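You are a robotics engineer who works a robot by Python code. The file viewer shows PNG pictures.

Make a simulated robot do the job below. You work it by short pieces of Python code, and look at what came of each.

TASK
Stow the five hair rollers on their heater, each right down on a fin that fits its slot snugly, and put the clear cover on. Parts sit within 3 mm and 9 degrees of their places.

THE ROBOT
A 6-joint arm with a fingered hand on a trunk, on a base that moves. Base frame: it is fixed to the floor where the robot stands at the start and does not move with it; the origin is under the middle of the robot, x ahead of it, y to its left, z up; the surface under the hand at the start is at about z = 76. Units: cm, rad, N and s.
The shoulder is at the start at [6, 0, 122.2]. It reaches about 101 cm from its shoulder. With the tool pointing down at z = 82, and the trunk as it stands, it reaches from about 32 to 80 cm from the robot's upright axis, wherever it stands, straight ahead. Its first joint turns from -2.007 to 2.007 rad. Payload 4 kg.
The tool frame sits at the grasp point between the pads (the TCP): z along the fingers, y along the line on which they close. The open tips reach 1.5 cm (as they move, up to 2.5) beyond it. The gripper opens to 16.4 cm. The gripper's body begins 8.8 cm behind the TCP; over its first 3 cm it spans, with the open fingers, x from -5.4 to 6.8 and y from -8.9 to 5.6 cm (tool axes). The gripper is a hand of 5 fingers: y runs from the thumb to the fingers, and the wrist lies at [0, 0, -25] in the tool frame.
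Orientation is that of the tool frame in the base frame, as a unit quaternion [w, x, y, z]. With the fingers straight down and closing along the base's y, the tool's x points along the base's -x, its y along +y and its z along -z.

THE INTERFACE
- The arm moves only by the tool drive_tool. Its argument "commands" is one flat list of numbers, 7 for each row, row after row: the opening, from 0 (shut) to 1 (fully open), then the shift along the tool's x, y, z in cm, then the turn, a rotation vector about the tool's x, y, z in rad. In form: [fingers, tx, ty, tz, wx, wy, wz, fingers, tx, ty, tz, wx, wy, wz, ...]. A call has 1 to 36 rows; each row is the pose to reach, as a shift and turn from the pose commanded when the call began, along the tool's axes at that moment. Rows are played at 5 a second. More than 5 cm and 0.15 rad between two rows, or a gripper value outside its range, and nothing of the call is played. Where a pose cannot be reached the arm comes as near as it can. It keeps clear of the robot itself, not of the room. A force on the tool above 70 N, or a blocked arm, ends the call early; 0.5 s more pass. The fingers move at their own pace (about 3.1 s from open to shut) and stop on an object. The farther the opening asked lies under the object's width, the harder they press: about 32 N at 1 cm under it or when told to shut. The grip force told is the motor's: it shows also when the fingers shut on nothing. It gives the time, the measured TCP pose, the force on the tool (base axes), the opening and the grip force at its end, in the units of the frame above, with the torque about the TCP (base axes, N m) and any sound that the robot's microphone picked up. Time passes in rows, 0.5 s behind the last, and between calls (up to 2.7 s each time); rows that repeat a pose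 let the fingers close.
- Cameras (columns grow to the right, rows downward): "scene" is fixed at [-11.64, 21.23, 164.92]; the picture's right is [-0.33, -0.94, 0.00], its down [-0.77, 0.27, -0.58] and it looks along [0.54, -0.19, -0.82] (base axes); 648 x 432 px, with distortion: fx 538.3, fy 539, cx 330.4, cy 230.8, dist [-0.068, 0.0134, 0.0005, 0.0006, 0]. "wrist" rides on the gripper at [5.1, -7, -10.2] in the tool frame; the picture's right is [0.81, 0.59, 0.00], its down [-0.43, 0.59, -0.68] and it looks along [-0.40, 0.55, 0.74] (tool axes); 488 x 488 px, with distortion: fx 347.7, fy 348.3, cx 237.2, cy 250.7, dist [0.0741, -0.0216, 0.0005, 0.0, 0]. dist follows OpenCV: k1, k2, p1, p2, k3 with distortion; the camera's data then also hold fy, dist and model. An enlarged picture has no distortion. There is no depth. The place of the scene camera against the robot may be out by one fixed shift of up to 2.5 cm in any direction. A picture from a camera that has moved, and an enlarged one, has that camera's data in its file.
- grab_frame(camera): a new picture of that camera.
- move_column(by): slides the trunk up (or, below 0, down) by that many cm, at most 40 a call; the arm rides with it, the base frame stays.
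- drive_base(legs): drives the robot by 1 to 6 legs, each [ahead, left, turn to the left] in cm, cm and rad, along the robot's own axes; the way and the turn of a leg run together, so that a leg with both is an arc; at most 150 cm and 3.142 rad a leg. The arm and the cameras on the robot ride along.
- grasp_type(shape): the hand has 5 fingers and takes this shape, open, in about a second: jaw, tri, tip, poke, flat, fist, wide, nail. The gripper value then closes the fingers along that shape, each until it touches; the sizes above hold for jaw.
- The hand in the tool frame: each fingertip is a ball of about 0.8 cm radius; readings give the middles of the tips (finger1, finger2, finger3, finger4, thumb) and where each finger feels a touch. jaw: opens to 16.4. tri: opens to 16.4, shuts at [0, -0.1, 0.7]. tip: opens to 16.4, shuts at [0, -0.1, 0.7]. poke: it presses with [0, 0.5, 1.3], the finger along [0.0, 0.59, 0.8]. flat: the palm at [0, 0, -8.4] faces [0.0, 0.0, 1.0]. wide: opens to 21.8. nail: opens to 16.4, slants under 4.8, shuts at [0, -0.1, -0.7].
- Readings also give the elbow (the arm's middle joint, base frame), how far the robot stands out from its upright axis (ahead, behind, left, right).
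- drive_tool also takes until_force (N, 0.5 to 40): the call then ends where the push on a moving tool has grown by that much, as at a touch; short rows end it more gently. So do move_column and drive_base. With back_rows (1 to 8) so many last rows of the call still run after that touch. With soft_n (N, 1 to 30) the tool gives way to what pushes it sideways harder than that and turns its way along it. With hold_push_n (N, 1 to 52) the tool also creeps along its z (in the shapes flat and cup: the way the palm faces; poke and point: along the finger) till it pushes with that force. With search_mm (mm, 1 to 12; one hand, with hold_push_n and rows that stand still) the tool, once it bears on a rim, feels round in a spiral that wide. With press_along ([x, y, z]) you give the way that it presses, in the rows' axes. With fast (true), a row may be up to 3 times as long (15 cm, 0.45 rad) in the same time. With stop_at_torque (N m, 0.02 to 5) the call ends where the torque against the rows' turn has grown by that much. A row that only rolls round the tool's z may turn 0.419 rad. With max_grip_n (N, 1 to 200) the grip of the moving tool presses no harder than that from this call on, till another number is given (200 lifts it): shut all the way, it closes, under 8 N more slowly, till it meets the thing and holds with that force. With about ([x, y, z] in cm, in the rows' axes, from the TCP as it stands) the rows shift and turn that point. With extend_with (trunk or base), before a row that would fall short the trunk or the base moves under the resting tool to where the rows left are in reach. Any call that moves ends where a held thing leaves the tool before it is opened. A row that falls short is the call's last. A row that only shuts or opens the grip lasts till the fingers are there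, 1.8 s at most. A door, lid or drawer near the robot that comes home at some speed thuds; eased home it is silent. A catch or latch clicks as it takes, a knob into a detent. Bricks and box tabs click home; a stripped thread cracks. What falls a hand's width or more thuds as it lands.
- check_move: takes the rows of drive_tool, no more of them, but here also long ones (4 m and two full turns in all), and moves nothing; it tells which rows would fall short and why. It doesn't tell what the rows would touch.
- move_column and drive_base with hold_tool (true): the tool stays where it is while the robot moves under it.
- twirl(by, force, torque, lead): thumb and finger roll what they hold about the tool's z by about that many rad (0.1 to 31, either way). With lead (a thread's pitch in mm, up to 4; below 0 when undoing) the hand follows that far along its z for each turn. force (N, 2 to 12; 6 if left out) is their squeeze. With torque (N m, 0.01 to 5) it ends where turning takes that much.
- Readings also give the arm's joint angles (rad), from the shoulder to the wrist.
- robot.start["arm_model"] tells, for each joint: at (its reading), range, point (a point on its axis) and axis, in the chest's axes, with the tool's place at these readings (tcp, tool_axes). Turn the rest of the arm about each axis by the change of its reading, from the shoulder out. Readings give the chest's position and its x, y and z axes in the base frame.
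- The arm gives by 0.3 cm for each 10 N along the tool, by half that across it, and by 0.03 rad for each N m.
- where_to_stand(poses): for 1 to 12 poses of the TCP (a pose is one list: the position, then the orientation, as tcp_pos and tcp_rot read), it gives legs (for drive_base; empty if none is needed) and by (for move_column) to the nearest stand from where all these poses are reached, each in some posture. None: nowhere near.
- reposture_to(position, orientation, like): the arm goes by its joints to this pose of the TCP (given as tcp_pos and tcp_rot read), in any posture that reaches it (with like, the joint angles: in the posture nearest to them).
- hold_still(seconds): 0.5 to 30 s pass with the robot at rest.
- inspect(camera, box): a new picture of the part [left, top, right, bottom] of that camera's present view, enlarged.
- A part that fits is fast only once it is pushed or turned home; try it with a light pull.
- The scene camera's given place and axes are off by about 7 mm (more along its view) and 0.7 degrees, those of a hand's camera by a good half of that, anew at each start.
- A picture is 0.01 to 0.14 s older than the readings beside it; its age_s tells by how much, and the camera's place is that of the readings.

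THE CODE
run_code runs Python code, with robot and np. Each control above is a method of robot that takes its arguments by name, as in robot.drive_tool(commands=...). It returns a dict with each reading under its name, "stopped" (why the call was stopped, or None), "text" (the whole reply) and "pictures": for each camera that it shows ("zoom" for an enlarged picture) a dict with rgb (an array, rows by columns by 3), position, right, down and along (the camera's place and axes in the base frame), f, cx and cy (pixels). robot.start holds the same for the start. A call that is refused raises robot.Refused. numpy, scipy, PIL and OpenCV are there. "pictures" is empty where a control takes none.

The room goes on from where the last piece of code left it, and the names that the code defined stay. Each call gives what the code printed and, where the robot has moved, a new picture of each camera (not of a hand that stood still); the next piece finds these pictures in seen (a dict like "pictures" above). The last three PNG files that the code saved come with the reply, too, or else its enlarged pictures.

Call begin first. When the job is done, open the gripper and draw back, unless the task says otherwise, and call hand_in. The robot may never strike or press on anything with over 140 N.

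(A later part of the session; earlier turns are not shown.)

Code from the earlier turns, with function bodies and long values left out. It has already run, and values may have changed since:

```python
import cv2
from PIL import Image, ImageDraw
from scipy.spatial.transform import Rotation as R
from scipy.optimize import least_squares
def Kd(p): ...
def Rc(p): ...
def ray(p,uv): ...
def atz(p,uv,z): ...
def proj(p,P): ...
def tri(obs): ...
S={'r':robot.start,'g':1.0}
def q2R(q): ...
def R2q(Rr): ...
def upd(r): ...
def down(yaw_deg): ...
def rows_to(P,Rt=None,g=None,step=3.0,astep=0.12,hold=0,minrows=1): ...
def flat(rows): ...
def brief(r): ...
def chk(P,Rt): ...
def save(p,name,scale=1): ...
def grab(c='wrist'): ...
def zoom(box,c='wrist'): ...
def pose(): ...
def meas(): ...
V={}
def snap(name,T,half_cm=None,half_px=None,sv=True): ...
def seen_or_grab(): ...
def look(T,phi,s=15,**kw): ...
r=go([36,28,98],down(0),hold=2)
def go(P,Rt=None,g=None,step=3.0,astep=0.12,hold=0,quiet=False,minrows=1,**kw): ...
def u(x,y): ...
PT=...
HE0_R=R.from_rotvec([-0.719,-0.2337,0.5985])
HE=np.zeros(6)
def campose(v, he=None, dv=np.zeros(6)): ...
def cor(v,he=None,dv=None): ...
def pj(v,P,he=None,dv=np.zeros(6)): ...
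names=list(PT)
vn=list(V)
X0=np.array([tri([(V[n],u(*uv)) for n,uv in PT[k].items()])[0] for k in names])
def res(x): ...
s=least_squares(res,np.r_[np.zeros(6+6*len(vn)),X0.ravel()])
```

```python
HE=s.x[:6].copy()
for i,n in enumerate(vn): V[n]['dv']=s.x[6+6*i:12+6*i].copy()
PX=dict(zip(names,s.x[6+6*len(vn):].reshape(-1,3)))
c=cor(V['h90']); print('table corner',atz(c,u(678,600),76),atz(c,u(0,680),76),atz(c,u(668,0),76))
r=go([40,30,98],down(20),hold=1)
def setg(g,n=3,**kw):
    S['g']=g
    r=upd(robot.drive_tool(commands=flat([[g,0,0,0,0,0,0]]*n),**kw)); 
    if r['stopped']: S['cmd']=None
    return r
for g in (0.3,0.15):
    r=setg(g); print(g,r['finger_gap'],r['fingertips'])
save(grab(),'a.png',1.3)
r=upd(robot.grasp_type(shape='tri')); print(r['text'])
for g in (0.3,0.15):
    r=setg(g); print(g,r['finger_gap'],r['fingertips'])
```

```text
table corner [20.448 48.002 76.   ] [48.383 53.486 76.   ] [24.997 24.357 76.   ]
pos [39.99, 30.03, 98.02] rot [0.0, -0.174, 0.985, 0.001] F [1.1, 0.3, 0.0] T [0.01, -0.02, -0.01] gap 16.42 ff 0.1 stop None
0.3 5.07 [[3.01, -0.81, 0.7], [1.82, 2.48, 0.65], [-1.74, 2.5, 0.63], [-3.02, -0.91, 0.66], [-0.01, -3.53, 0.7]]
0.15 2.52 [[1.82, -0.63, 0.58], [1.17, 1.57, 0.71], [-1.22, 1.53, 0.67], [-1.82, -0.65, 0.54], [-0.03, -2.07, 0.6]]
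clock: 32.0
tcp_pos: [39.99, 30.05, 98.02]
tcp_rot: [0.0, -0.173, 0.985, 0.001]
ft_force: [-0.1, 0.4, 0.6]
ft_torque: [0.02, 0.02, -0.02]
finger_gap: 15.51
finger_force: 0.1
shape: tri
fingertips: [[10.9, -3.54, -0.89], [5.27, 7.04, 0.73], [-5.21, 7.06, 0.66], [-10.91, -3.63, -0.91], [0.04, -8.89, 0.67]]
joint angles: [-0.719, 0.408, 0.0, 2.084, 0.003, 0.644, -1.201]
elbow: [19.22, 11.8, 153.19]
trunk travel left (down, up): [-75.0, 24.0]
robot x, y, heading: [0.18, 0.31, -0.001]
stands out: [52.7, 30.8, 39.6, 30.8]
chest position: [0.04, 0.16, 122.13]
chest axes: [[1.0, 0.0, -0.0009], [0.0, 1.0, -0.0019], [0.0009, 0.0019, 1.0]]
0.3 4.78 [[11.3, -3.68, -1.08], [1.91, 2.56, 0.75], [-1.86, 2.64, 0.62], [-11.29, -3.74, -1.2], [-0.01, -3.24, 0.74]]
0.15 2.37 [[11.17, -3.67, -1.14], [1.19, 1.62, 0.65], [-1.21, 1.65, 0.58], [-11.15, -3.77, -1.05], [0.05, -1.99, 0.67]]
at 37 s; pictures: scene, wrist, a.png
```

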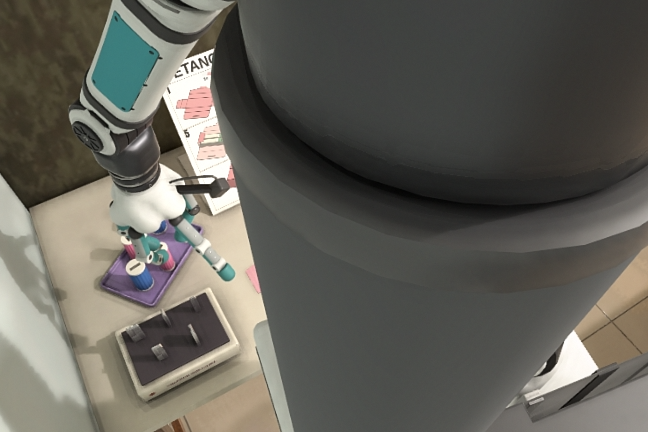

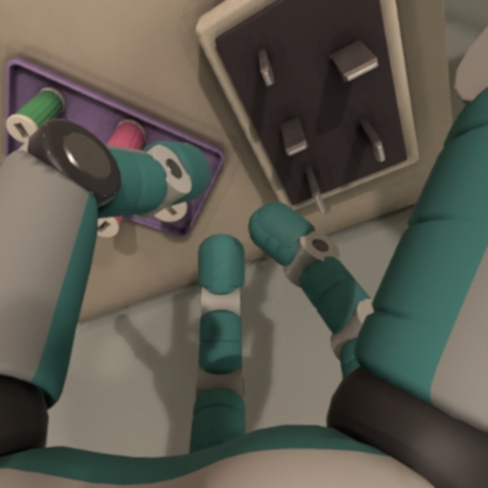

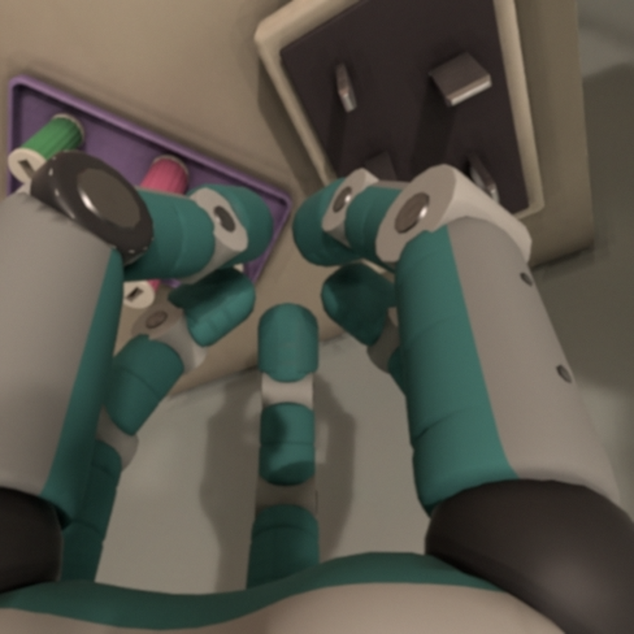

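```python
w=seen['wrist']; c=cor(w); p,Rm=meas()
def in_tool(c,uv,xplane,p,Rm):
    o=Rm.inv().apply(c['position']-p); d=Rm.inv().apply(ray(c,uv)); return o+d*(xplane-o[0])/d[0]
print('thumb joints',in_tool(c,(173,168),0.8,p,Rm),in_tool(c,(78,160),0.9,p,Rm))
print('tips proj',proj(c,p+Rm.apply(np.array(S['r']['fingertips']))))
setg(0.4)
def at(xy,z,yaw,**kw): return go([xy[0],xy[1],z],down(yaw),hold=2,**kw)
at([36,30],90.5,36); snap('c36',[33.8,34,82.5],7.5)
at([38,32],90.5,100); snap('c100',[33.8,34,82.5],7.5)
at([35,31],90.5,-25); snap('c-25',[33.8,34,82.5],7.5)
```

```text
thumb joints [ 0.8   -3.542 -0.913] [ 0.9   -5.765 -3.942]
tips proj [[ 624.072 -159.586]
 [ 271.445  235.835]
 [ 225.036  261.916]
 [ -48.674  314.975]
 [ 192.683  188.004]]
pos [36.01, 29.91, 90.57] rot [0.0, -0.31, 0.951, 0.002] F [-0.7, 0.5, -0.4] T [0.01, -0.02, 0.05] gap 6.54 ff 0.2 stop None
pos [37.93, 31.96, 90.64] rot [0.002, 0.766, -0.643, 0.001] F [-0.3, 0.2, 0.4] T [0.03, -0.03, 0.01] gap 6.54 ff 0.1 stop None
pos [35.12, 31.01, 90.6] rot [0.002, 0.216, 0.976, -0.002] F [0.3, 0.2, 0.4] T [-0.02, 0.02, 0.03] gap 6.54 ff 0.0 stop None
at 46 s; pictures: scene, wrist, c36.png, c100.png, c-25.png
```

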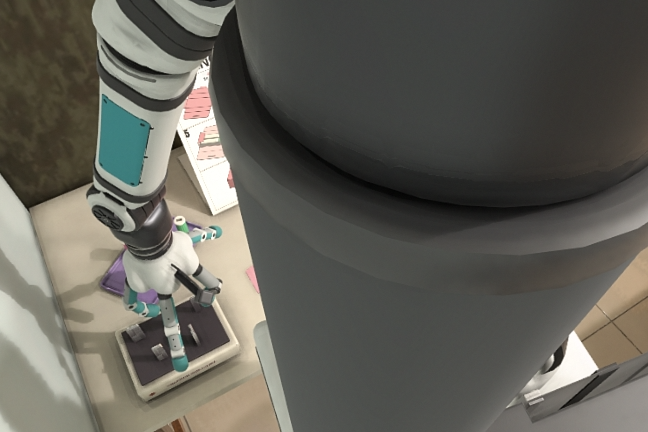

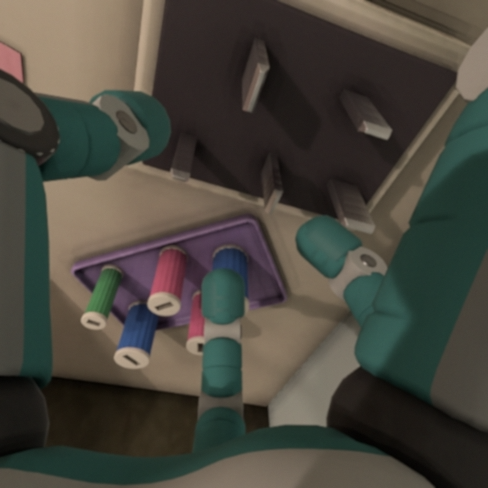

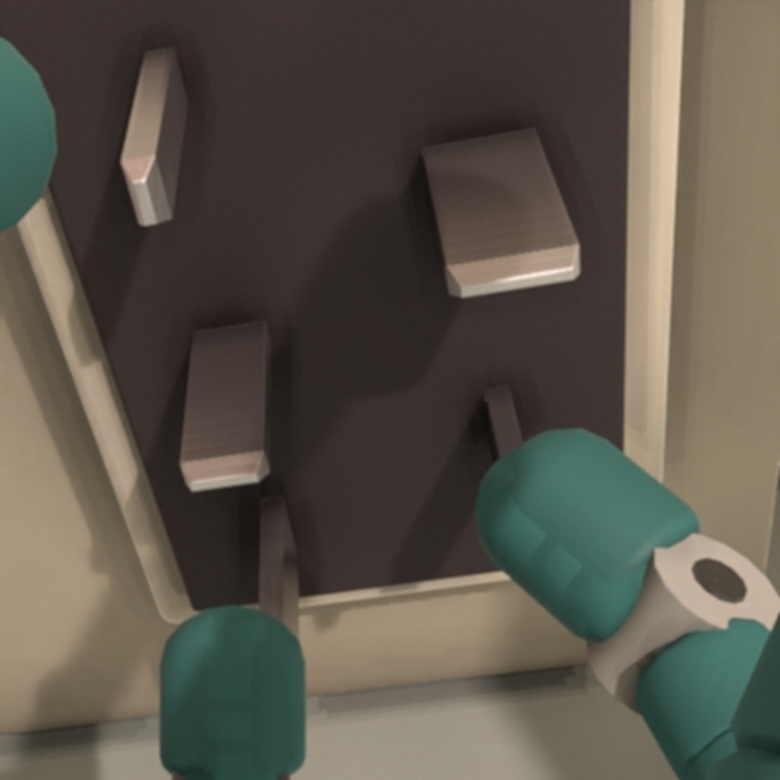

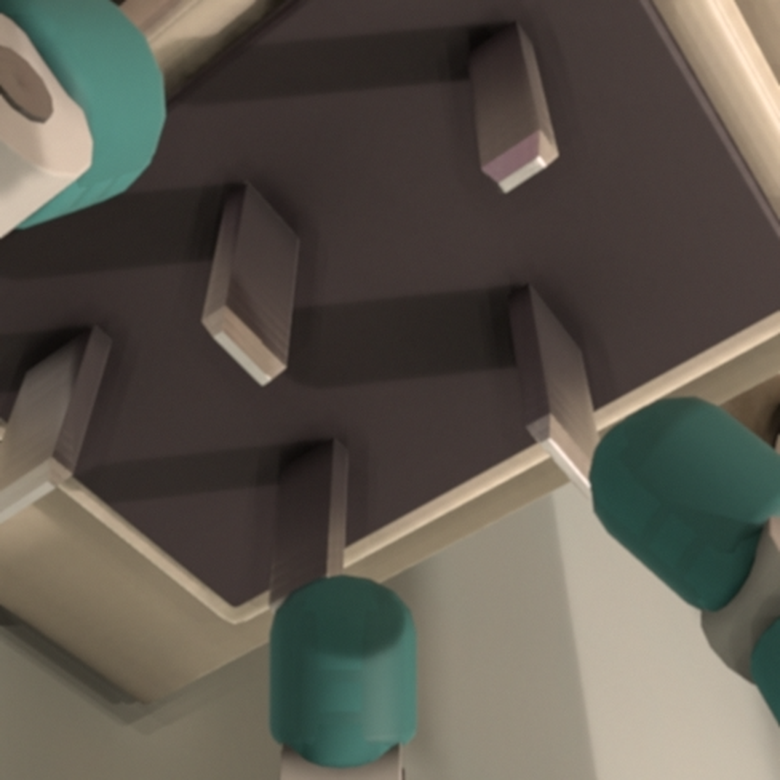

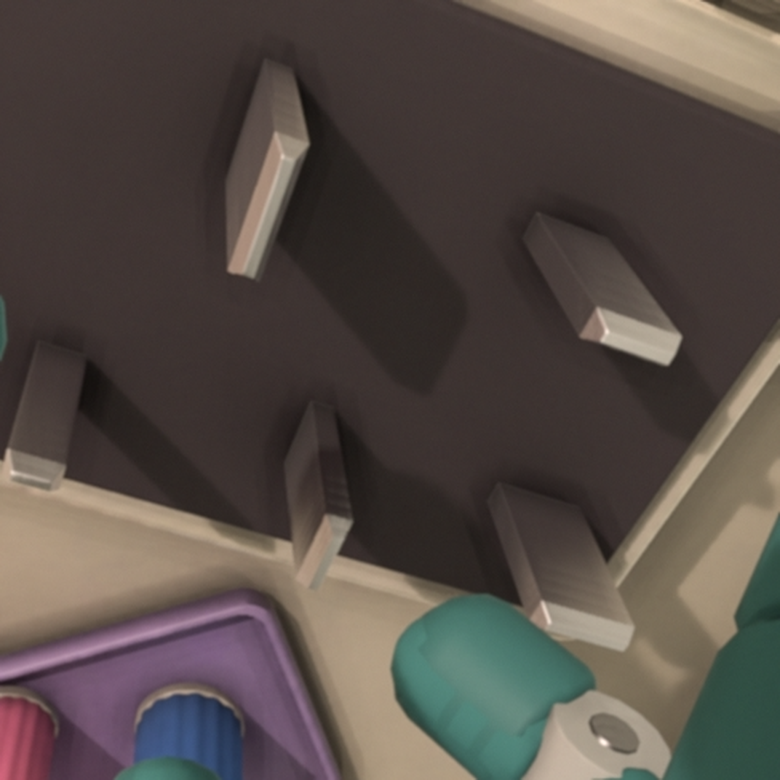

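```python
from scipy.ndimage import map_coordinates, gaussian_filter
def ends(n,a,b,z):
    c=cor(V[n]); A=atz(c,u(*a),z);B=atz(c,u(*b),z); d=B-A
    return np.degrees(np.arctan2(d[1],d[0]))%180, np.hypot(d[0],d[1])
fy={}
for k,l in {'F1':[('h150',(400,315),(423,294)),('c100',(502,187),(541,160))],'F2':[('h150',(217,412),(252,443)),('c36',(191,487),(257,480))],'F3':[('h150',(65,545),(110,513)),('h20',(440,658),(482,668))],'F4':[('h150',(458,470),(500,506)),('c36',(461,291),(574,273))],'F5':[('h150',(281,601),(313,582)),('c-25',(605,340),(670,360))]}.items():
    e=[ends(n,a,b,84.65) for n,a,b in l]; print(k,e); fy[k]=np.radians(e[-1][0])
ry={}
for k,(a,b) in {'blueB':((510,193),(622,158)),'pinkB':((324,259),(280,315)),'green':((81,476),(132,478)),'blueA':((295,593),(371,620)),'pinkA':((546,423),(572,470))}.items():
    e=ends('t0',a,b,82.13); print(k,e); ry[k]=(np.radians(e[0]),e[1])
def prep(v):
    if 'lg' not in v:
        im=np.asarray(v['rgb']).astype(float)
        v['lg']=np.stack([gaussian_filter(np.sqrt(im[...,i]+5),0.8) for i in range(3)],-1)
        teal=((im[...,1]-im[...,0])>12)&((im[...,2]-im[...,0])>6)&((im[...,1]-im[...,2])>-8)&((im[...,1]-im[...,2])<30)
        v['teal']=cv2.dilate(teal.astype(np.uint8),np.ones((9,9),np.uint8))>0
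    return v['lg']
def find_edges(v,uv,nrm,rng,thr=0.12):
    lg=prep(v); t=np.arange(-rng-1,rng+1.01,0.25)
    tan=np.c_[-nrm[:,1],nrm[:,0]]
    prof=0
    for o in (-1.5,0,1.5):
        xy=uv[:,None,:]+t[None,:,None]*nrm[:,None,:]+o*tan[:,None,:]
        prof=prof+np.stack([map_coordinates(lg[...,i],[xy[...,1],xy[...,0]],order=1,mode='nearest') for i in range(3)],-1)/3
    g=np.linalg.norm(prof[:,4:]-prof[:,:-4],axis=-1); tt=t[2:-2]
    gw=g*np.exp(-0.5*(tt/(rng*1.0))**2)
    i=gw.argmax(1); ar=np.arange(len(i))
    # climb to the unweighted local peak
    for _ in range(6):
        il=np.clip(i-1,0,len(tt)-1); ir=np.clip(i+1,0,len(tt)-1)
        i=np.where(g[ar,il]>g[ar,i],il,np.where(g[ar,ir]>g[ar,i],ir,i))
    H,W=lg.shape[:2]
    ok=(g[ar,i]>thr)&(i>0)&(i<len(tt)-1)&(uv[:,0]>4)&(uv[:,0]<W-5)&(uv[:,1]>4)&(uv[:,1]<H-5)
    ui=np.clip(np.round(uv).astype(int),0,[W-1,H-1]); ok&=~v['teal'][ui[:,1],ui[:,0]]
    return uv+tt[i][:,None]*nrm,ok
def fin_verts(f,sh):
    x,y,a,L=f; T,zb,zs,zt,dl,dt=sh
    e1=np.array([np.cos(a),np.sin(a),0]);e2=np.array([-np.sin(a),np.cos(a),0]);o=[]
    for z,l,t in ((zb,L/2,T/2),(zs,L/2,T/2),(zt,L/2-dl,T/2-dt)):
        for s1,s2 in ((1,1),(-1,1),(-1,-1),(1,-1)): o.append(np.array([x,y,z])+s1*l*e1+s2*t*e2)
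    return np.array(o)
FACES=[[3,2,1,0]]+[[b+i,b+(i+1)%4,b+4+(i+1)%4,b+4+i] for b in (0,4) for i in range(4)]+[[8,9,10,11]]
def fin_edges(Vt,C):
    vis=[np.dot(np.cross(Vt[f[1]]-Vt[f[0]],Vt[f[2]]-Vt[f[1]]),C-Vt[f[0]])>0 for f in FACES]
    E={}
    for f,v_ in zip(FACES,vis):
        for i in range(4): E.setdefault(tuple(sorted((f[i],f[(i+1)%4]))),[]).append(v_)
    return [(e,sum(l)) for e,l in E.items() if sum(l)>0]
def slot_verts(ro,sh):
    x,y,a,L,Rr=ro; W,zt=sh[:2]
    e1=np.array([np.cos(a),np.sin(a),0]);e2=np.array([-np.sin(a),np.cos(a),0])
    return np.array([np.array([x,y,zt])+s1*L/2*e1+s2*W/2*e2 for s1,s2 in ((1,1),(-1,1),(-1,-1),(1,-1))])
FN=['F1','F2','F3','F4','F5']; RN=['green','pinkA','pinkB','blueA','blueB']
FIN={k:np.array([*PX[k][:2],fy[k],L]) for k,L in zip(FN,[1.0,1.4,1.8,1.8,1.4])}; FSH=np.array([0.4,79.8,84.3,84.65,0.12,0.12])
ROL={k:np.array([*PX[k][:2],ry[k][0],ry[k][1],Rr]) for k,Rr in zip(RN,[1.0,1.28,1.28,1.6,1.6])}; RSH=np.array([0.55,82.13])
def overlay(n,name,sc=1.6):
    v=V[n]; im=Image.fromarray(np.asarray(v['rgb']).astype(np.uint8)); im=im.resize((int(im.width*sc),int(im.height*sc)),Image.LANCZOS); d=ImageDraw.Draw(im)
    dv=v.get('dv',np.zeros(6)); C=campose(v,HE,dv)[0]
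    f_=lambda P:[tuple((q+.5)*sc-.5) for q in pj(v,P,HE,dv)]
    for k in FN:
        Vt=fin_verts(FIN[k],FSH)
        for e,cn in fin_edges(Vt,C): d.line(f_(Vt[list(e)]),fill=(0,255,0))
    for k in RN:
        Vt=slot_verts(ROL[k],RSH); d.line(f_(Vt[[0,1,2,3,0]]),fill=(255,0,0))
        a=np.linspace(0,2*np.pi,40); d.line(f_(np.c_[ROL[k][0]+ROL[k][4]*np.cos(a),ROL[k][1]+ROL[k][4]*np.sin(a),a*0+RSH[1]]),fill=(255,0,0))
    im.save(name)
overlay('c36','a.png');overlay('c-25','b.png');overlay('t0','c.png')
```

```text
F1 [(np.float64(108.94528965549608), np.float64(0.7207042703080034)), (np.float64(102.530451064472), np.float64(0.6787265181310975))]
F2 [(np.float64(6.754354188033403), np.float64(1.2041520698871722)), (np.float64(8.190728881557732), np.float64(1.1833702369805046))]
F3 [(np.float64(101.58556188416416), np.float64(1.7937476402313495)), (np.float64(113.02874674577222), np.float64(1.3102791628771338))]
F4 [(np.float64(11.384858002126776), np.float64(1.6542713361890995)), (np.float64(10.852236224056497), np.float64(1.7249862981595656))]
F5 [(np.float64(101.58658114380154), np.float64(1.1947173450017947)), (np.float64(102.92755141646681), np.float64(1.1356237732561398))]
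blueB (np.float64(110.45153556087021), np.float64(2.0982233192240662))
pinkB (np.float64(145.83154225217862), np.float64(1.6135572795162598))
green (np.float64(86.7610570323925), np.float64(1.1117563541505013))
blueA (np.float64(60.847461319272185), np.float64(2.08616135277509))
pinkA (np.float64(26.461808904062025), np.float64(1.551545282593644))
at 46 s; pictures: a.png, b.png, c.png
```

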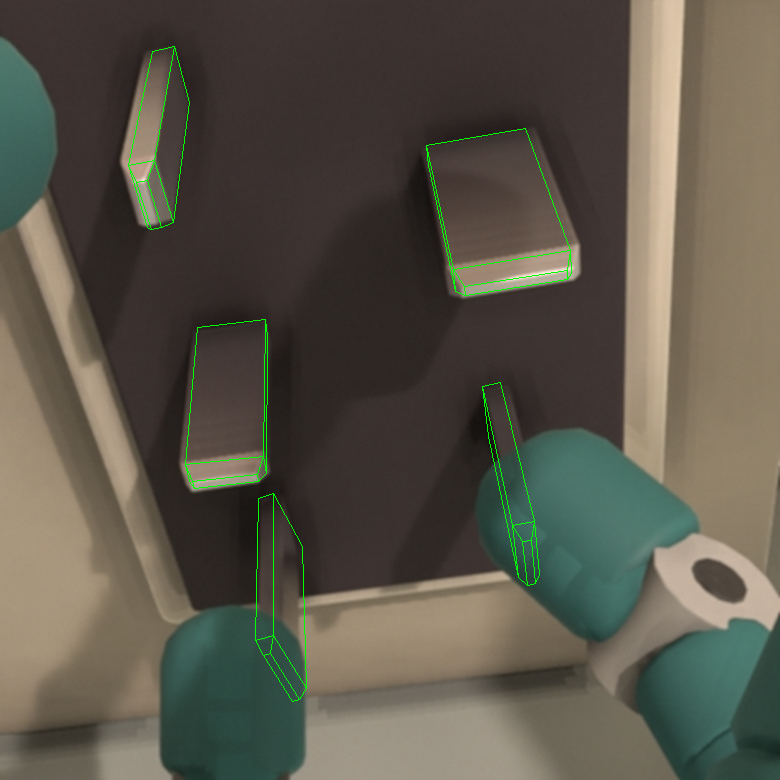

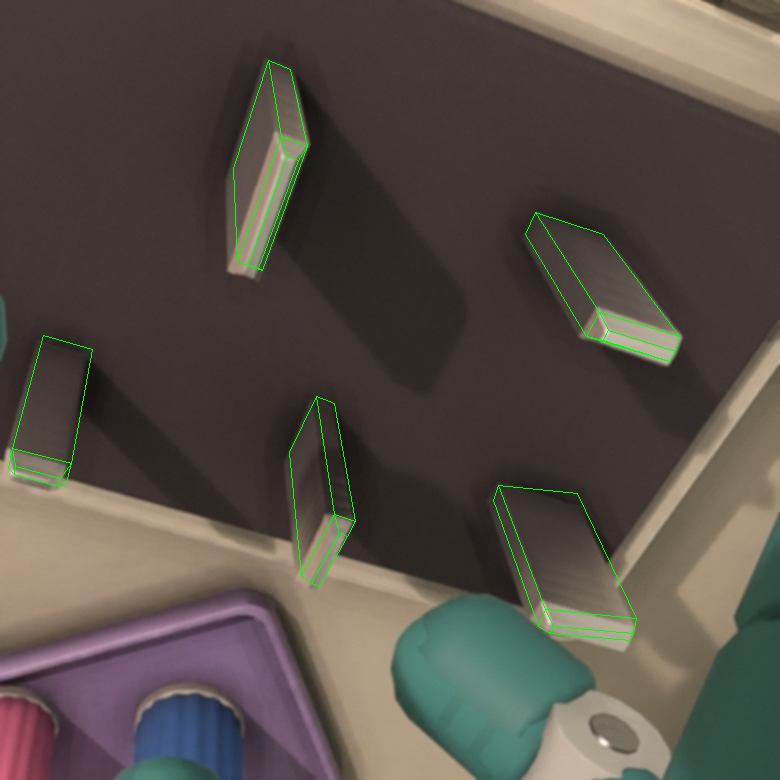

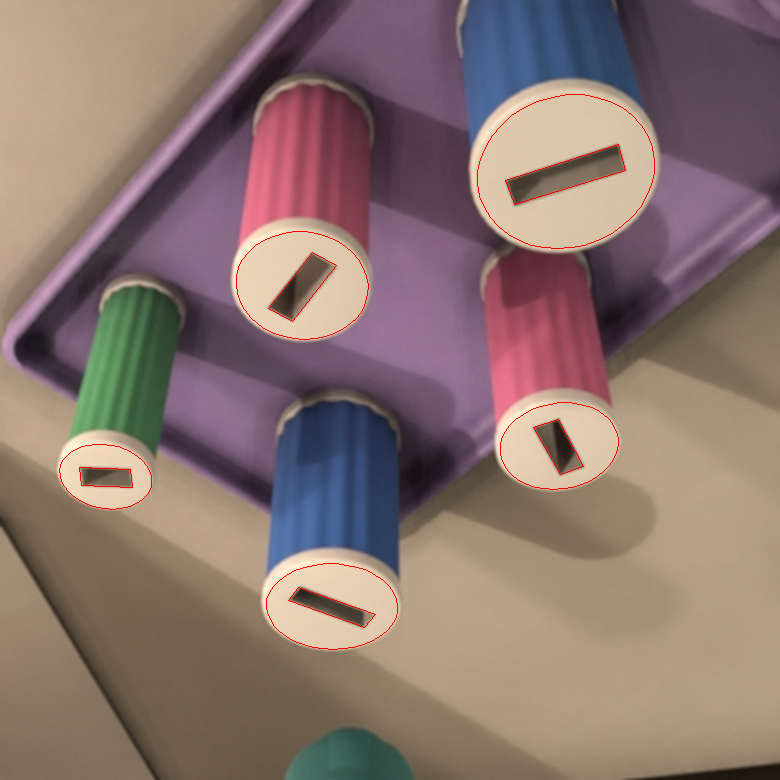

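```python
def collect(n,rng,fins=FN,rols=RN):
    v=V[n]; dv=v.get('dv',np.zeros(6)); C=campose(v,HE,dv)[0]; out=[]
    def add(kind,k,Vt,e,ts,w):
        A,B=pj(v,Vt[list(e)],HE,dv); 
        L=np.linalg.norm(B-A)
        if L<6: return
        m=int(np.clip(L/5,2,8)); ts=np.linspace(min(.4,3/L+0.05),1-min(.4,3/L+0.05),m)
        P=Vt[e[0]][None]*(1-ts[:,None])+Vt[e[1]][None]*ts[:,None]
        uv=pj(v,P,HE,dv); d=(B-A)/L; nr=np.tile([-d[1],d[0]],(m,1))
        q,ok=find_edges(v,uv,nr,rng)
        if ok.any(): out.append((kind,k,e,ts[ok],q[ok],nr[ok],w))
    if n[0] in 'hc':
        for k in fins:
            Vt=fin_verts(FIN[k],FSH)
            for e,cn in fin_edges(Vt,C):
                if cn==1: add('f',k,Vt,e,None,1.0)
    if n[0]=='t' or n in ('h20','c-25'):
        for k in rols:
            Vt=slot_verts(ROL[k],RSH)
            for e in ((0,1),(1,2),(2,3),(3,0)): add('r',k,Vt,e,None,1.0)
    return out
def ba(rngs=(4,3,2,2)):
    global HE,FSH,RSH
    vn=list(V)
    for rng in rngs:
        obs={n:collect(n,rng) for n in vn}
        x0=np.r_[HE,np.concatenate([V[n].get('dv',np.zeros(6)) for n in vn]),np.concatenate([FIN[k] for k in FN]),FSH,np.concatenate([ROL[k][:4] for k in RN]),RSH]
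        def unp(x):
            i=6+6*len(vn)
            return x[:6],x[6:i].reshape(-1,6),x[i:i+20].reshape(5,4),x[i+20:i+26],x[i+26:i+46].reshape(5,4),x[i+46:]
        def res(x):
            he,dv,fi,fs,ro,rs=unp(x)
            VT={('f',k):fin_verts(fi[i],fs) for i,k in enumerate(FN)}; VT.update({('r',k):slot_verts([*ro[i],1],rs) for i,k in enumerate(RN)})
            o=[he[:3]/0.4,he[3:]/0.007,(dv[:,:3]/0.08).ravel(),(dv[:,3:]/0.002).ravel(),(fs[2:]-[84.3,84.65,0.12,0.12])/0.3]
            for i,n in enumerate(vn):
                if not obs[n]: continue
                P=np.concatenate([VT[(kd,k)][e[0]][None]*(1-ts[:,None])+VT[(kd,k)][e[1]][None]*ts[:,None] for kd,k,e,ts,q,nr,w in obs[n]])
                Q=np.concatenate([ob[4] for ob in obs[n]]); N=np.concatenate([ob[5] for ob in obs[n]])
                rr=((pj(V[n],P,he,dv[i])-Q)*N).sum(1)
                o.append(np.sign(rr)*np.sqrt(2*0.49*np.log1p(rr**2/0.49/2))/0.8)
            return np.concatenate(o)
        s=least_squares(res,x0,x_scale='jac',max_nfev=15)
        he,dv,fi,fs,ro,rs=unp(s.x); HE=he.copy();FSH=fs.copy();RSH=rs.copy()
        for i,n in enumerate(vn): V[n]['dv']=dv[i].copy()
        for i,k in enumerate(FN): FIN[k]=fi[i].copy()
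        for i,k in enumerate(RN): ROL[k][:4]=ro[i]
    sd=np.sqrt(np.diag(np.linalg.pinv(s.jac.T@s.jac)))
    print('HE',HE,'sd',sd[:6],'rms',np.sqrt(np.mean(s.fun**2)),len(s.fun))
    for n in vn: print(n,V[n]['dv'])
    for k in FN: print(k,FIN[k][:2],np.degrees(FIN[k][2]),FIN[k][3])
    print(FSH)
    for k in RN: print(k,ROL[k][:2],np.degrees(ROL[k][2]),ROL[k][3])
    print(RSH)
import time; t0=time.time()
for k,L in zip(FN,[0.95,1.45,1.95,1.95,1.45]): FIN[k][3]=L; FIN[k][2]=np.radians(101 if k in('F1','F3','F5') else 11)
ba((5,4,3,2)); print(time.time()-t0)
overlay('c36','a.png');overlay('c-25','b.png');overlay('h150','c.png')
```

```text
HE [ 0.25   0.588  0.154 -0.002  0.004 -0.002] sd [0.069 0.083 0.209 0.001 0.003 0.003] rms 0.43936584379461013 1323
t0 [ 0.007 -0.011  0.018 -0.001  0.001 -0.001]
t45 [ 0.012  0.    -0.055 -0.001 -0.     0.001]
t90 [-0.007 -0.003  0.042 -0.     0.    -0.   ]
h150 [ 0.025 -0.048 -0.04   0.    -0.001 -0.001]
h90 [ 0.013 -0.038  0.048  0.002  0.    -0.001]
h20 [ 0.022  0.038 -0.003  0.002  0.     0.002]
c36 [ 0.046  0.055 -0.057  0.    -0.     0.   ]
c100 [-0.049  0.004 -0.02   0.    -0.    -0.   ]
c-25 [-0.069  0.002  0.062  0.001  0.001  0.001]
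F1 [37.354 29.491] 101.27725088153572 1.0096350599636736
F2 [36.352 34.727] 11.185458838949652 1.5212158168738126
F3 [35.346 39.956] 100.79078699589141 2.0200965766605563
F4 [31.789 30.779] 10.821434390803349 2.01717139550683
F5 [30.65  36.703] 100.6796197659886 1.5279553310240812
[ 0.516 80.086 84.305 84.73   0.154  0.164]
green [55.828 28.886] 86.37828286765112 1.0631247073739476
pinkA [54.98  38.726] 26.1398733708021 1.5590835748708607
pinkB [50.739 33.397] 144.77451050342833 1.5673346379588466
blueA [60.254 33.701] 58.97393610728553 2.0552882669824064
blueB [48.266 38.253] 110.88578739712 2.0691392561539894
[ 0.561 82.199]
17.840973377227783
at 46 s; pictures: a.png, b.png, c.png
```

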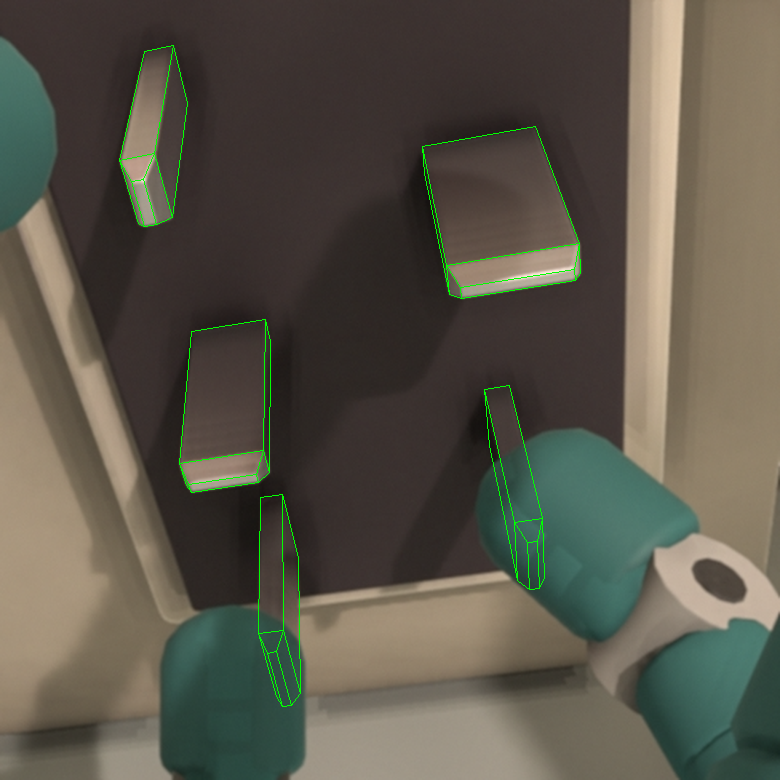

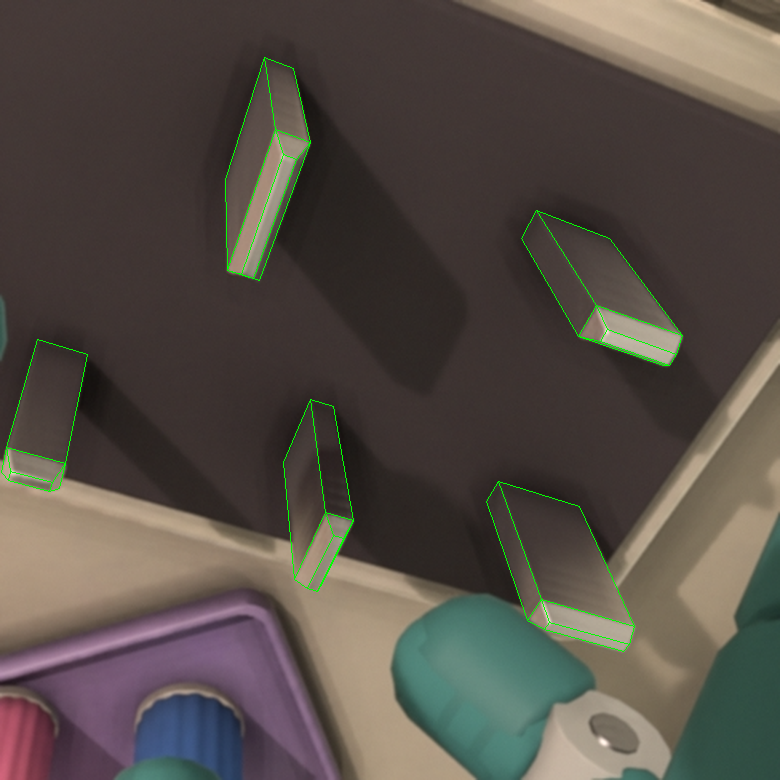

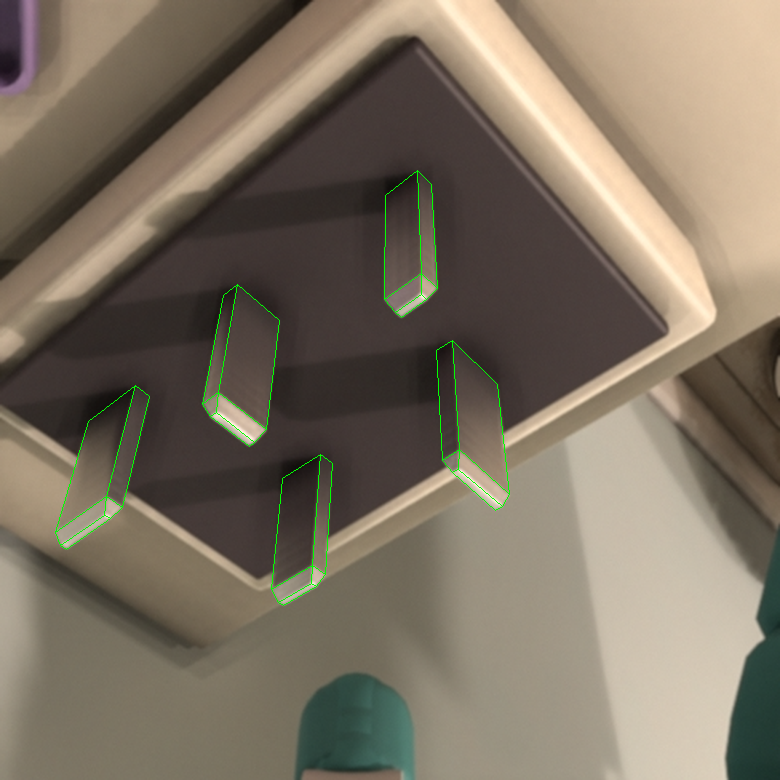

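```python
import itertools
RAD={'green':1.05,'pinkA':1.35,'pinkB':1.35,'blueA':1.65,'blueB':1.65}
def hand_pts(r0):
    P=[]
    for a in (54,126,270):
        ch=np.array([[r0,0.7],[r0+1.55,-0.9],[r0+3.75,-3.9]])
        for i in range(2):
            for t in np.linspace(0,1,5):
                rr,zz=ch[i]*(1-t)+ch[i+1]*t; P.append([rr*np.cos(np.radians(a)),rr*np.sin(np.radians(a)),zz,0.95])
    for a in (18,162):
        for t in np.linspace(0,1,6):
            rr,zz=11.8*(1-t)+6.5*t,-1.1*(1-t)-8*t; P.append([rr*np.cos(np.radians(-a)),rr*np.sin(np.radians(-a)),zz,0.95])
    P.append([5.6,-7.7,-11,3])
    return np.array(P)
WN=np.array([-0.193,0.981]); W0=np.array([20.45,48.0])
SG=np.array([np.array([60.3,22.3,76])*(1-t)+np.array([75,25.4,102])*t+s_*np.array([0.19,-0.98,0]) for t in np.linspace(0,1,25) for s_ in range(0,14)])
def clear(xy,z,psi,r0,cyls):
    H=hand_pts(r0); P=np.array([xy[0],xy[1],z])+down(psi).apply(H[:,:3]); c=[]
    for (x,y,Rr,zt) in cyls:
        dr=np.maximum(np.hypot(P[:,0]-x,P[:,1]-y)-Rr,0); dz=np.maximum(P[:,2]-zt,0); c.append((np.hypot(dr,dz)-H[:,3]).min())
    c.append((-(P[:,:2]-W0)@WN-H[:,3]).min()-1.2)
    if xy[0]>45: c.append((np.linalg.norm(P[:,None]-SG[None],axis=-1).min(1)-H[:,3]).min()-1.2)
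    return min(c)
psis=np.arange(-200,125,4)
from functools import lru_cache
FR_={'F1':1.05,'F2':1.35,'F3':1.65,'F4':1.65,'F5':1.35}
@lru_cache(None)
def cp(k,rest,psi): return clear(ROL[k][:2],82.0,psi,RAD[k]+0.8+0.6,[(*ROL[j][:2],RAD[j],82.2) for j in rest])
@lru_cache(None)
def ch(f,done,psi): return clear(FIN[f][:2],85.9,psi,FR_[f]+0.8+0.45,[(*FIN[j][:2],FR_[j],86.1) for j in done])
@lru_cache(None)
def best(k,f,rest,done):
    dl=np.degrees(FIN[f][2]-ROL[k][2]); b=(-9,)
    for ps in range(-40,105,4):
        c1=ch(f,done,ps)
        for m in (-2,-1,0,1):
            pp=int(round(ps-dl+180*m))
            if not -150<=pp<=100: continue
            c2=cp(k,rest,pp); sc_=min(c1,c2,1.2)-0.0005*abs(pp-ps)
            if sc_>b[0]: b=(round(sc_,2),ps,pp,round(c1,2),round(c2,2))
    return b
res_=[]
for pk in (('F2','F5'),('F5','F2')):
  for bl in (('F3','F4'),('F4','F3')):
    asg={'green':'F1','pinkA':pk[0],'pinkB':pk[1],'blueA':bl[0],'blueB':bl[1]}
    for od in itertools.permutations(RN):
        pl=[(k,asg[k],best(k,asg[k],tuple(sorted(od[i+1:])),tuple(sorted(asg[j] for j in od[:i])))) for i,k in enumerate(od)]
        res_.append((min(p[2][0] for p in pl)+0.1*np.mean([p[2][0] for p in pl]),pl))
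res_.sort(key=lambda a:-a[0])
for a in res_[:6]: print(round(a[0],2),[(k,f,tuple(float(x) for x in b)) for k,f,b in a[1]])
```

```text
0.96 [('green', 'F1', (1.19, 76.0, 61.0, 10.66, 1.32)), ('pinkA', 'F2', (1.19, -28.0, -13.0, 1.38, 1.28)), ('blueA', 'F3', (1.18, -40.0, -82.0, 1.83, 2.42)), ('pinkB', 'F5', (1.13, 36.0, -100.0, 1.35, 1.76)), ('blueB', 'F4', (0.85, 16.0, -64.0, 0.89, 2.87))]
0.96 [('green', 'F1', (1.19, 76.0, 61.0, 10.66, 1.32)), ('pinkA', 'F5', (1.16, 84.0, 9.0, 1.25, 2.15)), ('pinkB', 'F2', (1.18, -40.0, -86.0, 2.13, 2.46)), ('blueA', 'F3', (1.15, 52.0, 10.0, 1.18, 3.25)), ('blueB', 'F4', (0.85, 16.0, -64.0, 0.89, 2.87))]
0.96 [('pinkA', 'F5', (1.16, 84.0, 9.0, 1.25, 2.15)), ('green', 'F1', (1.19, 76.0, 61.0, 3.23, 1.32)), ('pinkB', 'F2', (1.18, -40.0, -86.0, 2.13, 2.46)), ('blueA', 'F3', (1.15, 52.0, 10.0, 1.18, 3.25)), ('blueB', 'F4', (0.85, 16.0, -64.0, 0.89, 2.87))]
0.96 [('pinkA', 'F5', (1.16, 84.0, 9.0, 1.25, 2.15)), ('pinkB', 'F2', (1.18, -28.0, -74.0, 3.07, 1.33)), ('green', 'F1', (1.19, 104.0, 89.0, 2.18, 1.51)), ('blueA', 'F3', (1.15, 52.0, 10.0, 1.18, 3.25)), ('blueB', 'F4', (0.85, 16.0, -64.0, 0.89, 2.87))]
0.96 [('pinkA', 'F5', (1.16, 84.0, 9.0, 1.25, 2.15)), ('pinkB', 'F2', (1.18, -28.0, -74.0, 3.07, 1.33)), ('blueA', 'F3', (1.15, 52.0, 10.0, 1.18, 3.2)), ('green', 'F1', (1.19, 100.0, 85.0, 1.43, 1.96)), ('blueB', 'F4', (0.85, 16.0, -64.0, 0.89, 2.87))]
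0.96 [('green', 'F1', (1.19, 76.0, 61.0, 10.66, 1.32)), ('pinkA', 'F2', (1.19, -28.0, -13.0, 1.38, 1.28)), ('pinkB', 'F5', (1.13, 36.0, -100.0, 1.35, 1.76)), ('blueA', 'F3', (1.15, 52.0, 10.0, 1.18, 3.25)), ('blueB', 'F4', (0.85, 16.0, -64.0, 0.89, 2.87))]
at 46 s; pictures: none, as the robot has not moved
```

```python
PLAN={'pinkA':('F5',84),'green':('F1',76),'pinkB':('F2',-40),'blueA':('F3',52),'blueB':('F4',16)}
def pickyaw(k,near):
    f,ps=PLAN[k]; pp=ps-np.degrees(FIN[f][2]-ROL[k][2]); return pp+180*round((near-pp)/180)
def gopen(k,m): return (2*RAD[k]+2*m)/16.1
k='pinkA'; pp=pickyaw(k,9); print(pp)
go([38,31,93],down(-10),quiet=True)
go([*ROL[k][:2],92],down(pp),g=gopen(k,0.65),quiet=True)
r=at(ROL[k][:2],85.0,pp); print(r['fingertips'])
snap('t_pa',[*ROL[k][:2],80],5.0)
overlay('t_pa','a.png')
```

```text
9.460253604813502
pos [55.03, 38.84, 85.11] rot [-0.001, -0.084, 0.996, 0.001] F [-1.4, 0.3, 0.0] T [0.01, 0.02, -0.03] gap 3.89 ff 0.0 stop None
[[11.17, -3.66, -1.14], [1.65, 2.24, 0.7], [-1.6, 2.3, 0.73], [-11.26, -3.65, -1.16], [0.0, -2.82, 0.68]]
at 51 s; pictures: scene, wrist, t_pa.png, a.png
```

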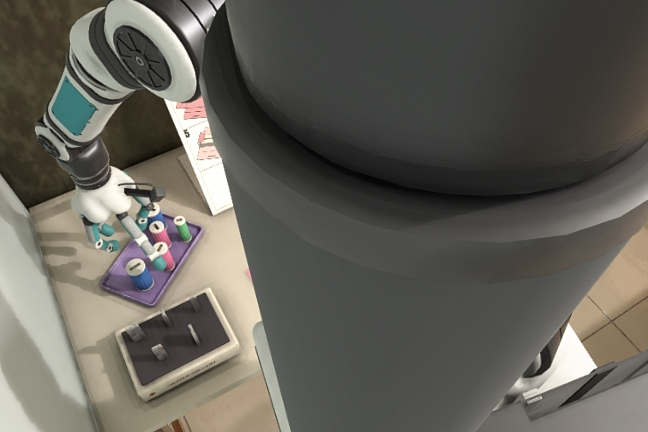

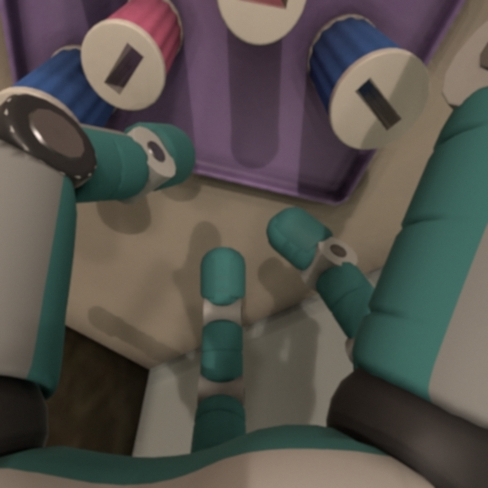

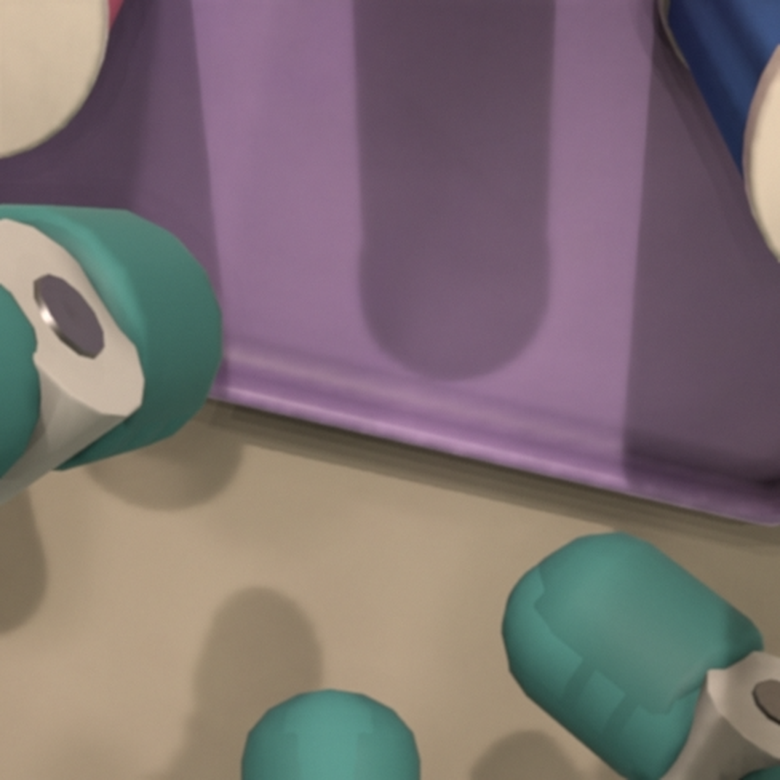

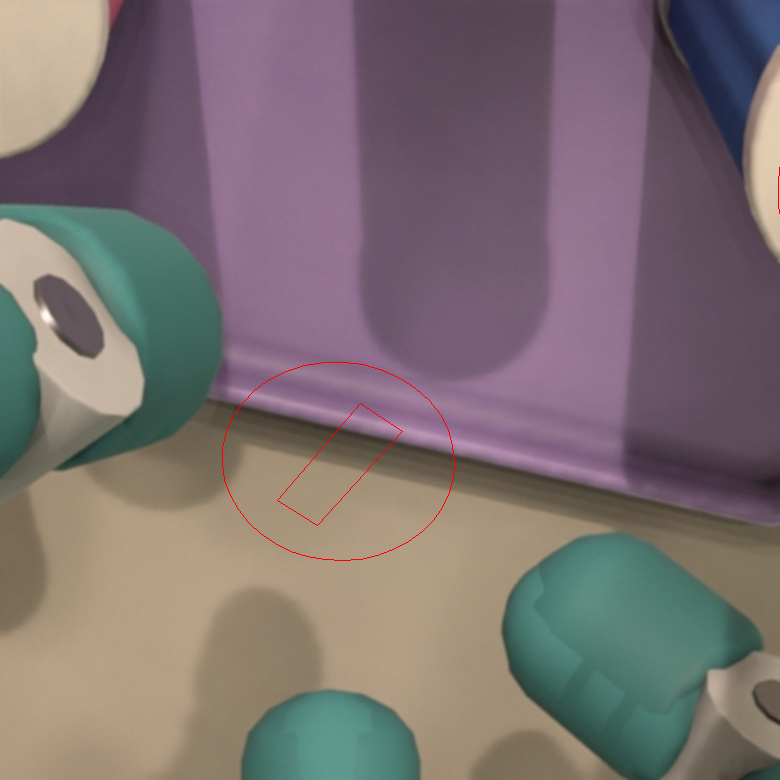

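```python
del V['t_pa']
print(S['r']['text'])
go([*ROL['pinkA'][:2],94],quiet=True)
look([54,33.5,81],60,16); z=snap('u60',[54,33.5,80],9.5)
overlay('u60','a.png')
z=zoom([90,180,270,420],'scene'); save(z,'b.png',1.3)
```

```text
clock: 50.9
tcp_pos: [55.03, 38.84, 85.11]
tcp_rot: [-0.001, -0.084, 0.996, 0.001]
ft_force: [-1.4, 0.3, 0.0]
mean force: [0.05, 0.41, -0.23]
ft_torque: [0.01, 0.02, -0.03]
finger_gap: 3.89
finger_force: 0.0
shape: tri
fingertips: [[11.17, -3.66, -1.14], [1.65, 2.24, 0.7], [-1.6, 2.3, 0.73], [-11.26, -3.65, -1.16], [0.0, -2.82, 0.68]]
joint angles: [-0.668, 1.016, 0.0, 1.384, 0.002, 0.74, -1.07]
elbow: [31.27, 19.74, 137.6]
joints allow a turn about the tool's z of: [4.014, -1.92]
trunk travel left (down, up): [-75.0, 24.0]
robot x, y, heading: [0.18, 0.31, -0.001]
stands out: [67.9, 30.8, 45.5, 30.8]
chest position: [0.16, 0.24, 122.09]
chest axes: [[1.0, 0.0, -0.0016], [0.0, 1.0, -0.0024], [0.0016, 0.0024, 1.0]]
pos [48.55, 24.24, 92.93] rot [0.001, -0.052, 0.999, 0.001] F [0.2, -0.3, 0.8] T [0.01, 0.03, -0.01] gap 3.89 ff 0.1 stop None
at 54 s; pictures: scene, wrist, u60.png, a.png, b.png
```

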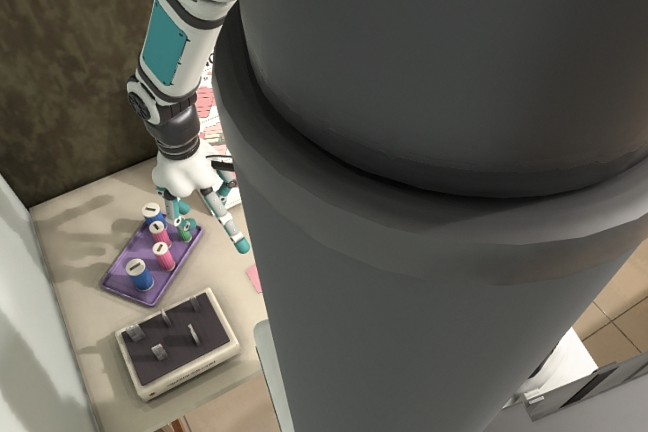

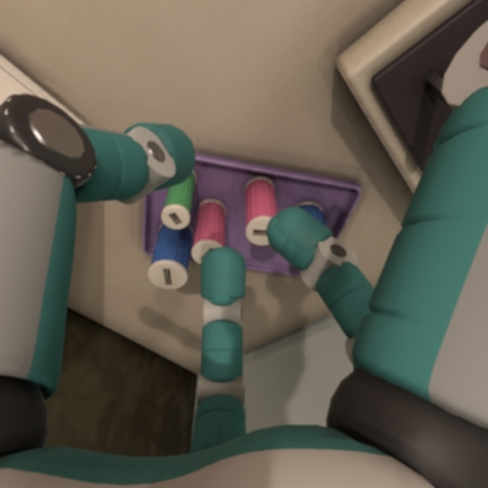

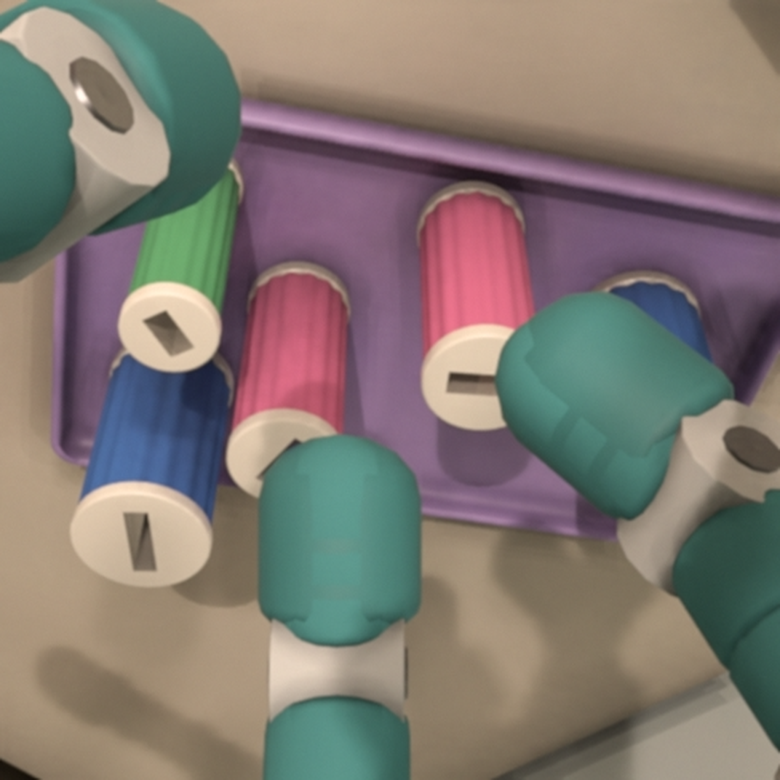

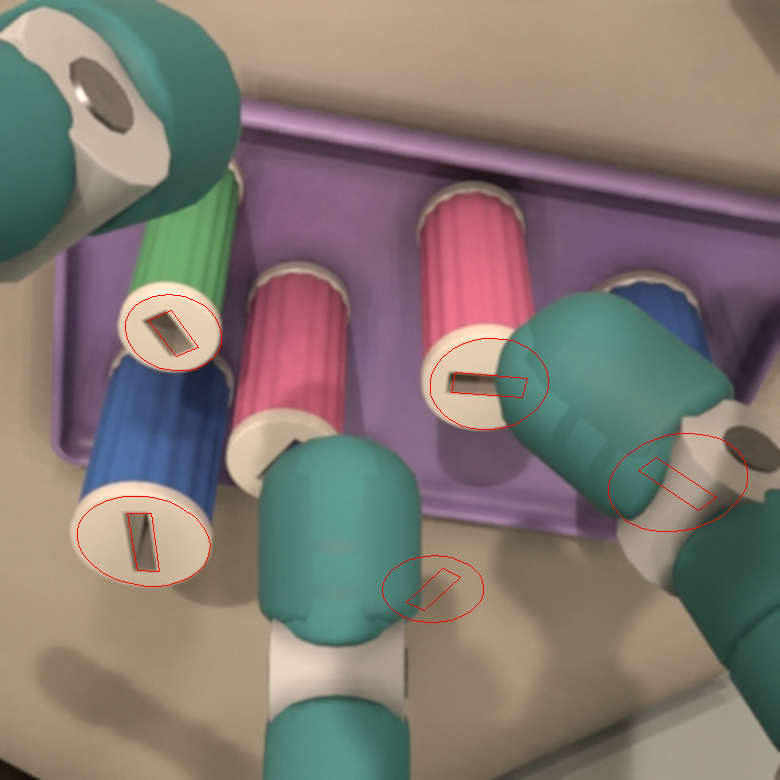

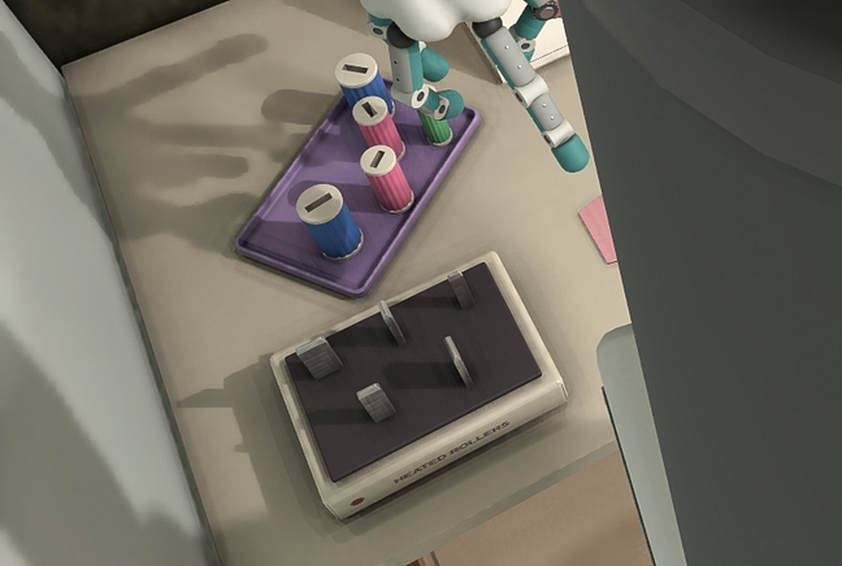

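```python
del V['u60']
setg(1.0)
new={}
for n,phi in [('t100',100),('t30',30),('t-25',-25)]:
    look([55,33.5,82],phi,14); new[n]=snap(n,[55,33.5,80.5],9.0); del V[n]
```

```text
pos [56.68, 24.2, 92.47] rot [0.0, -0.393, 0.919, -0.003] F [0.3, 0.1, 0.0] T [0.03, -0.01, 0.02] gap 16.37 ff 0.0 stop None
pos [46.74, 28.94, 92.55] rot [0.001, 0.208, 0.978, 0.0] F [-0.4, 0.0, -0.3] T [0.01, -0.02, 0.03] gap 16.37 ff 0.1 stop None
pos [46.39, 37.65, 92.53] rot [0.001, 0.637, 0.771, -0.001] F [-0.5, -1.2, 0.2] T [-0.01, -0.03, 0.0] gap 16.37 ff 0.1 stop None
at 63 s; pictures: scene, wrist, t100.png, t30.png, t-25.png
```

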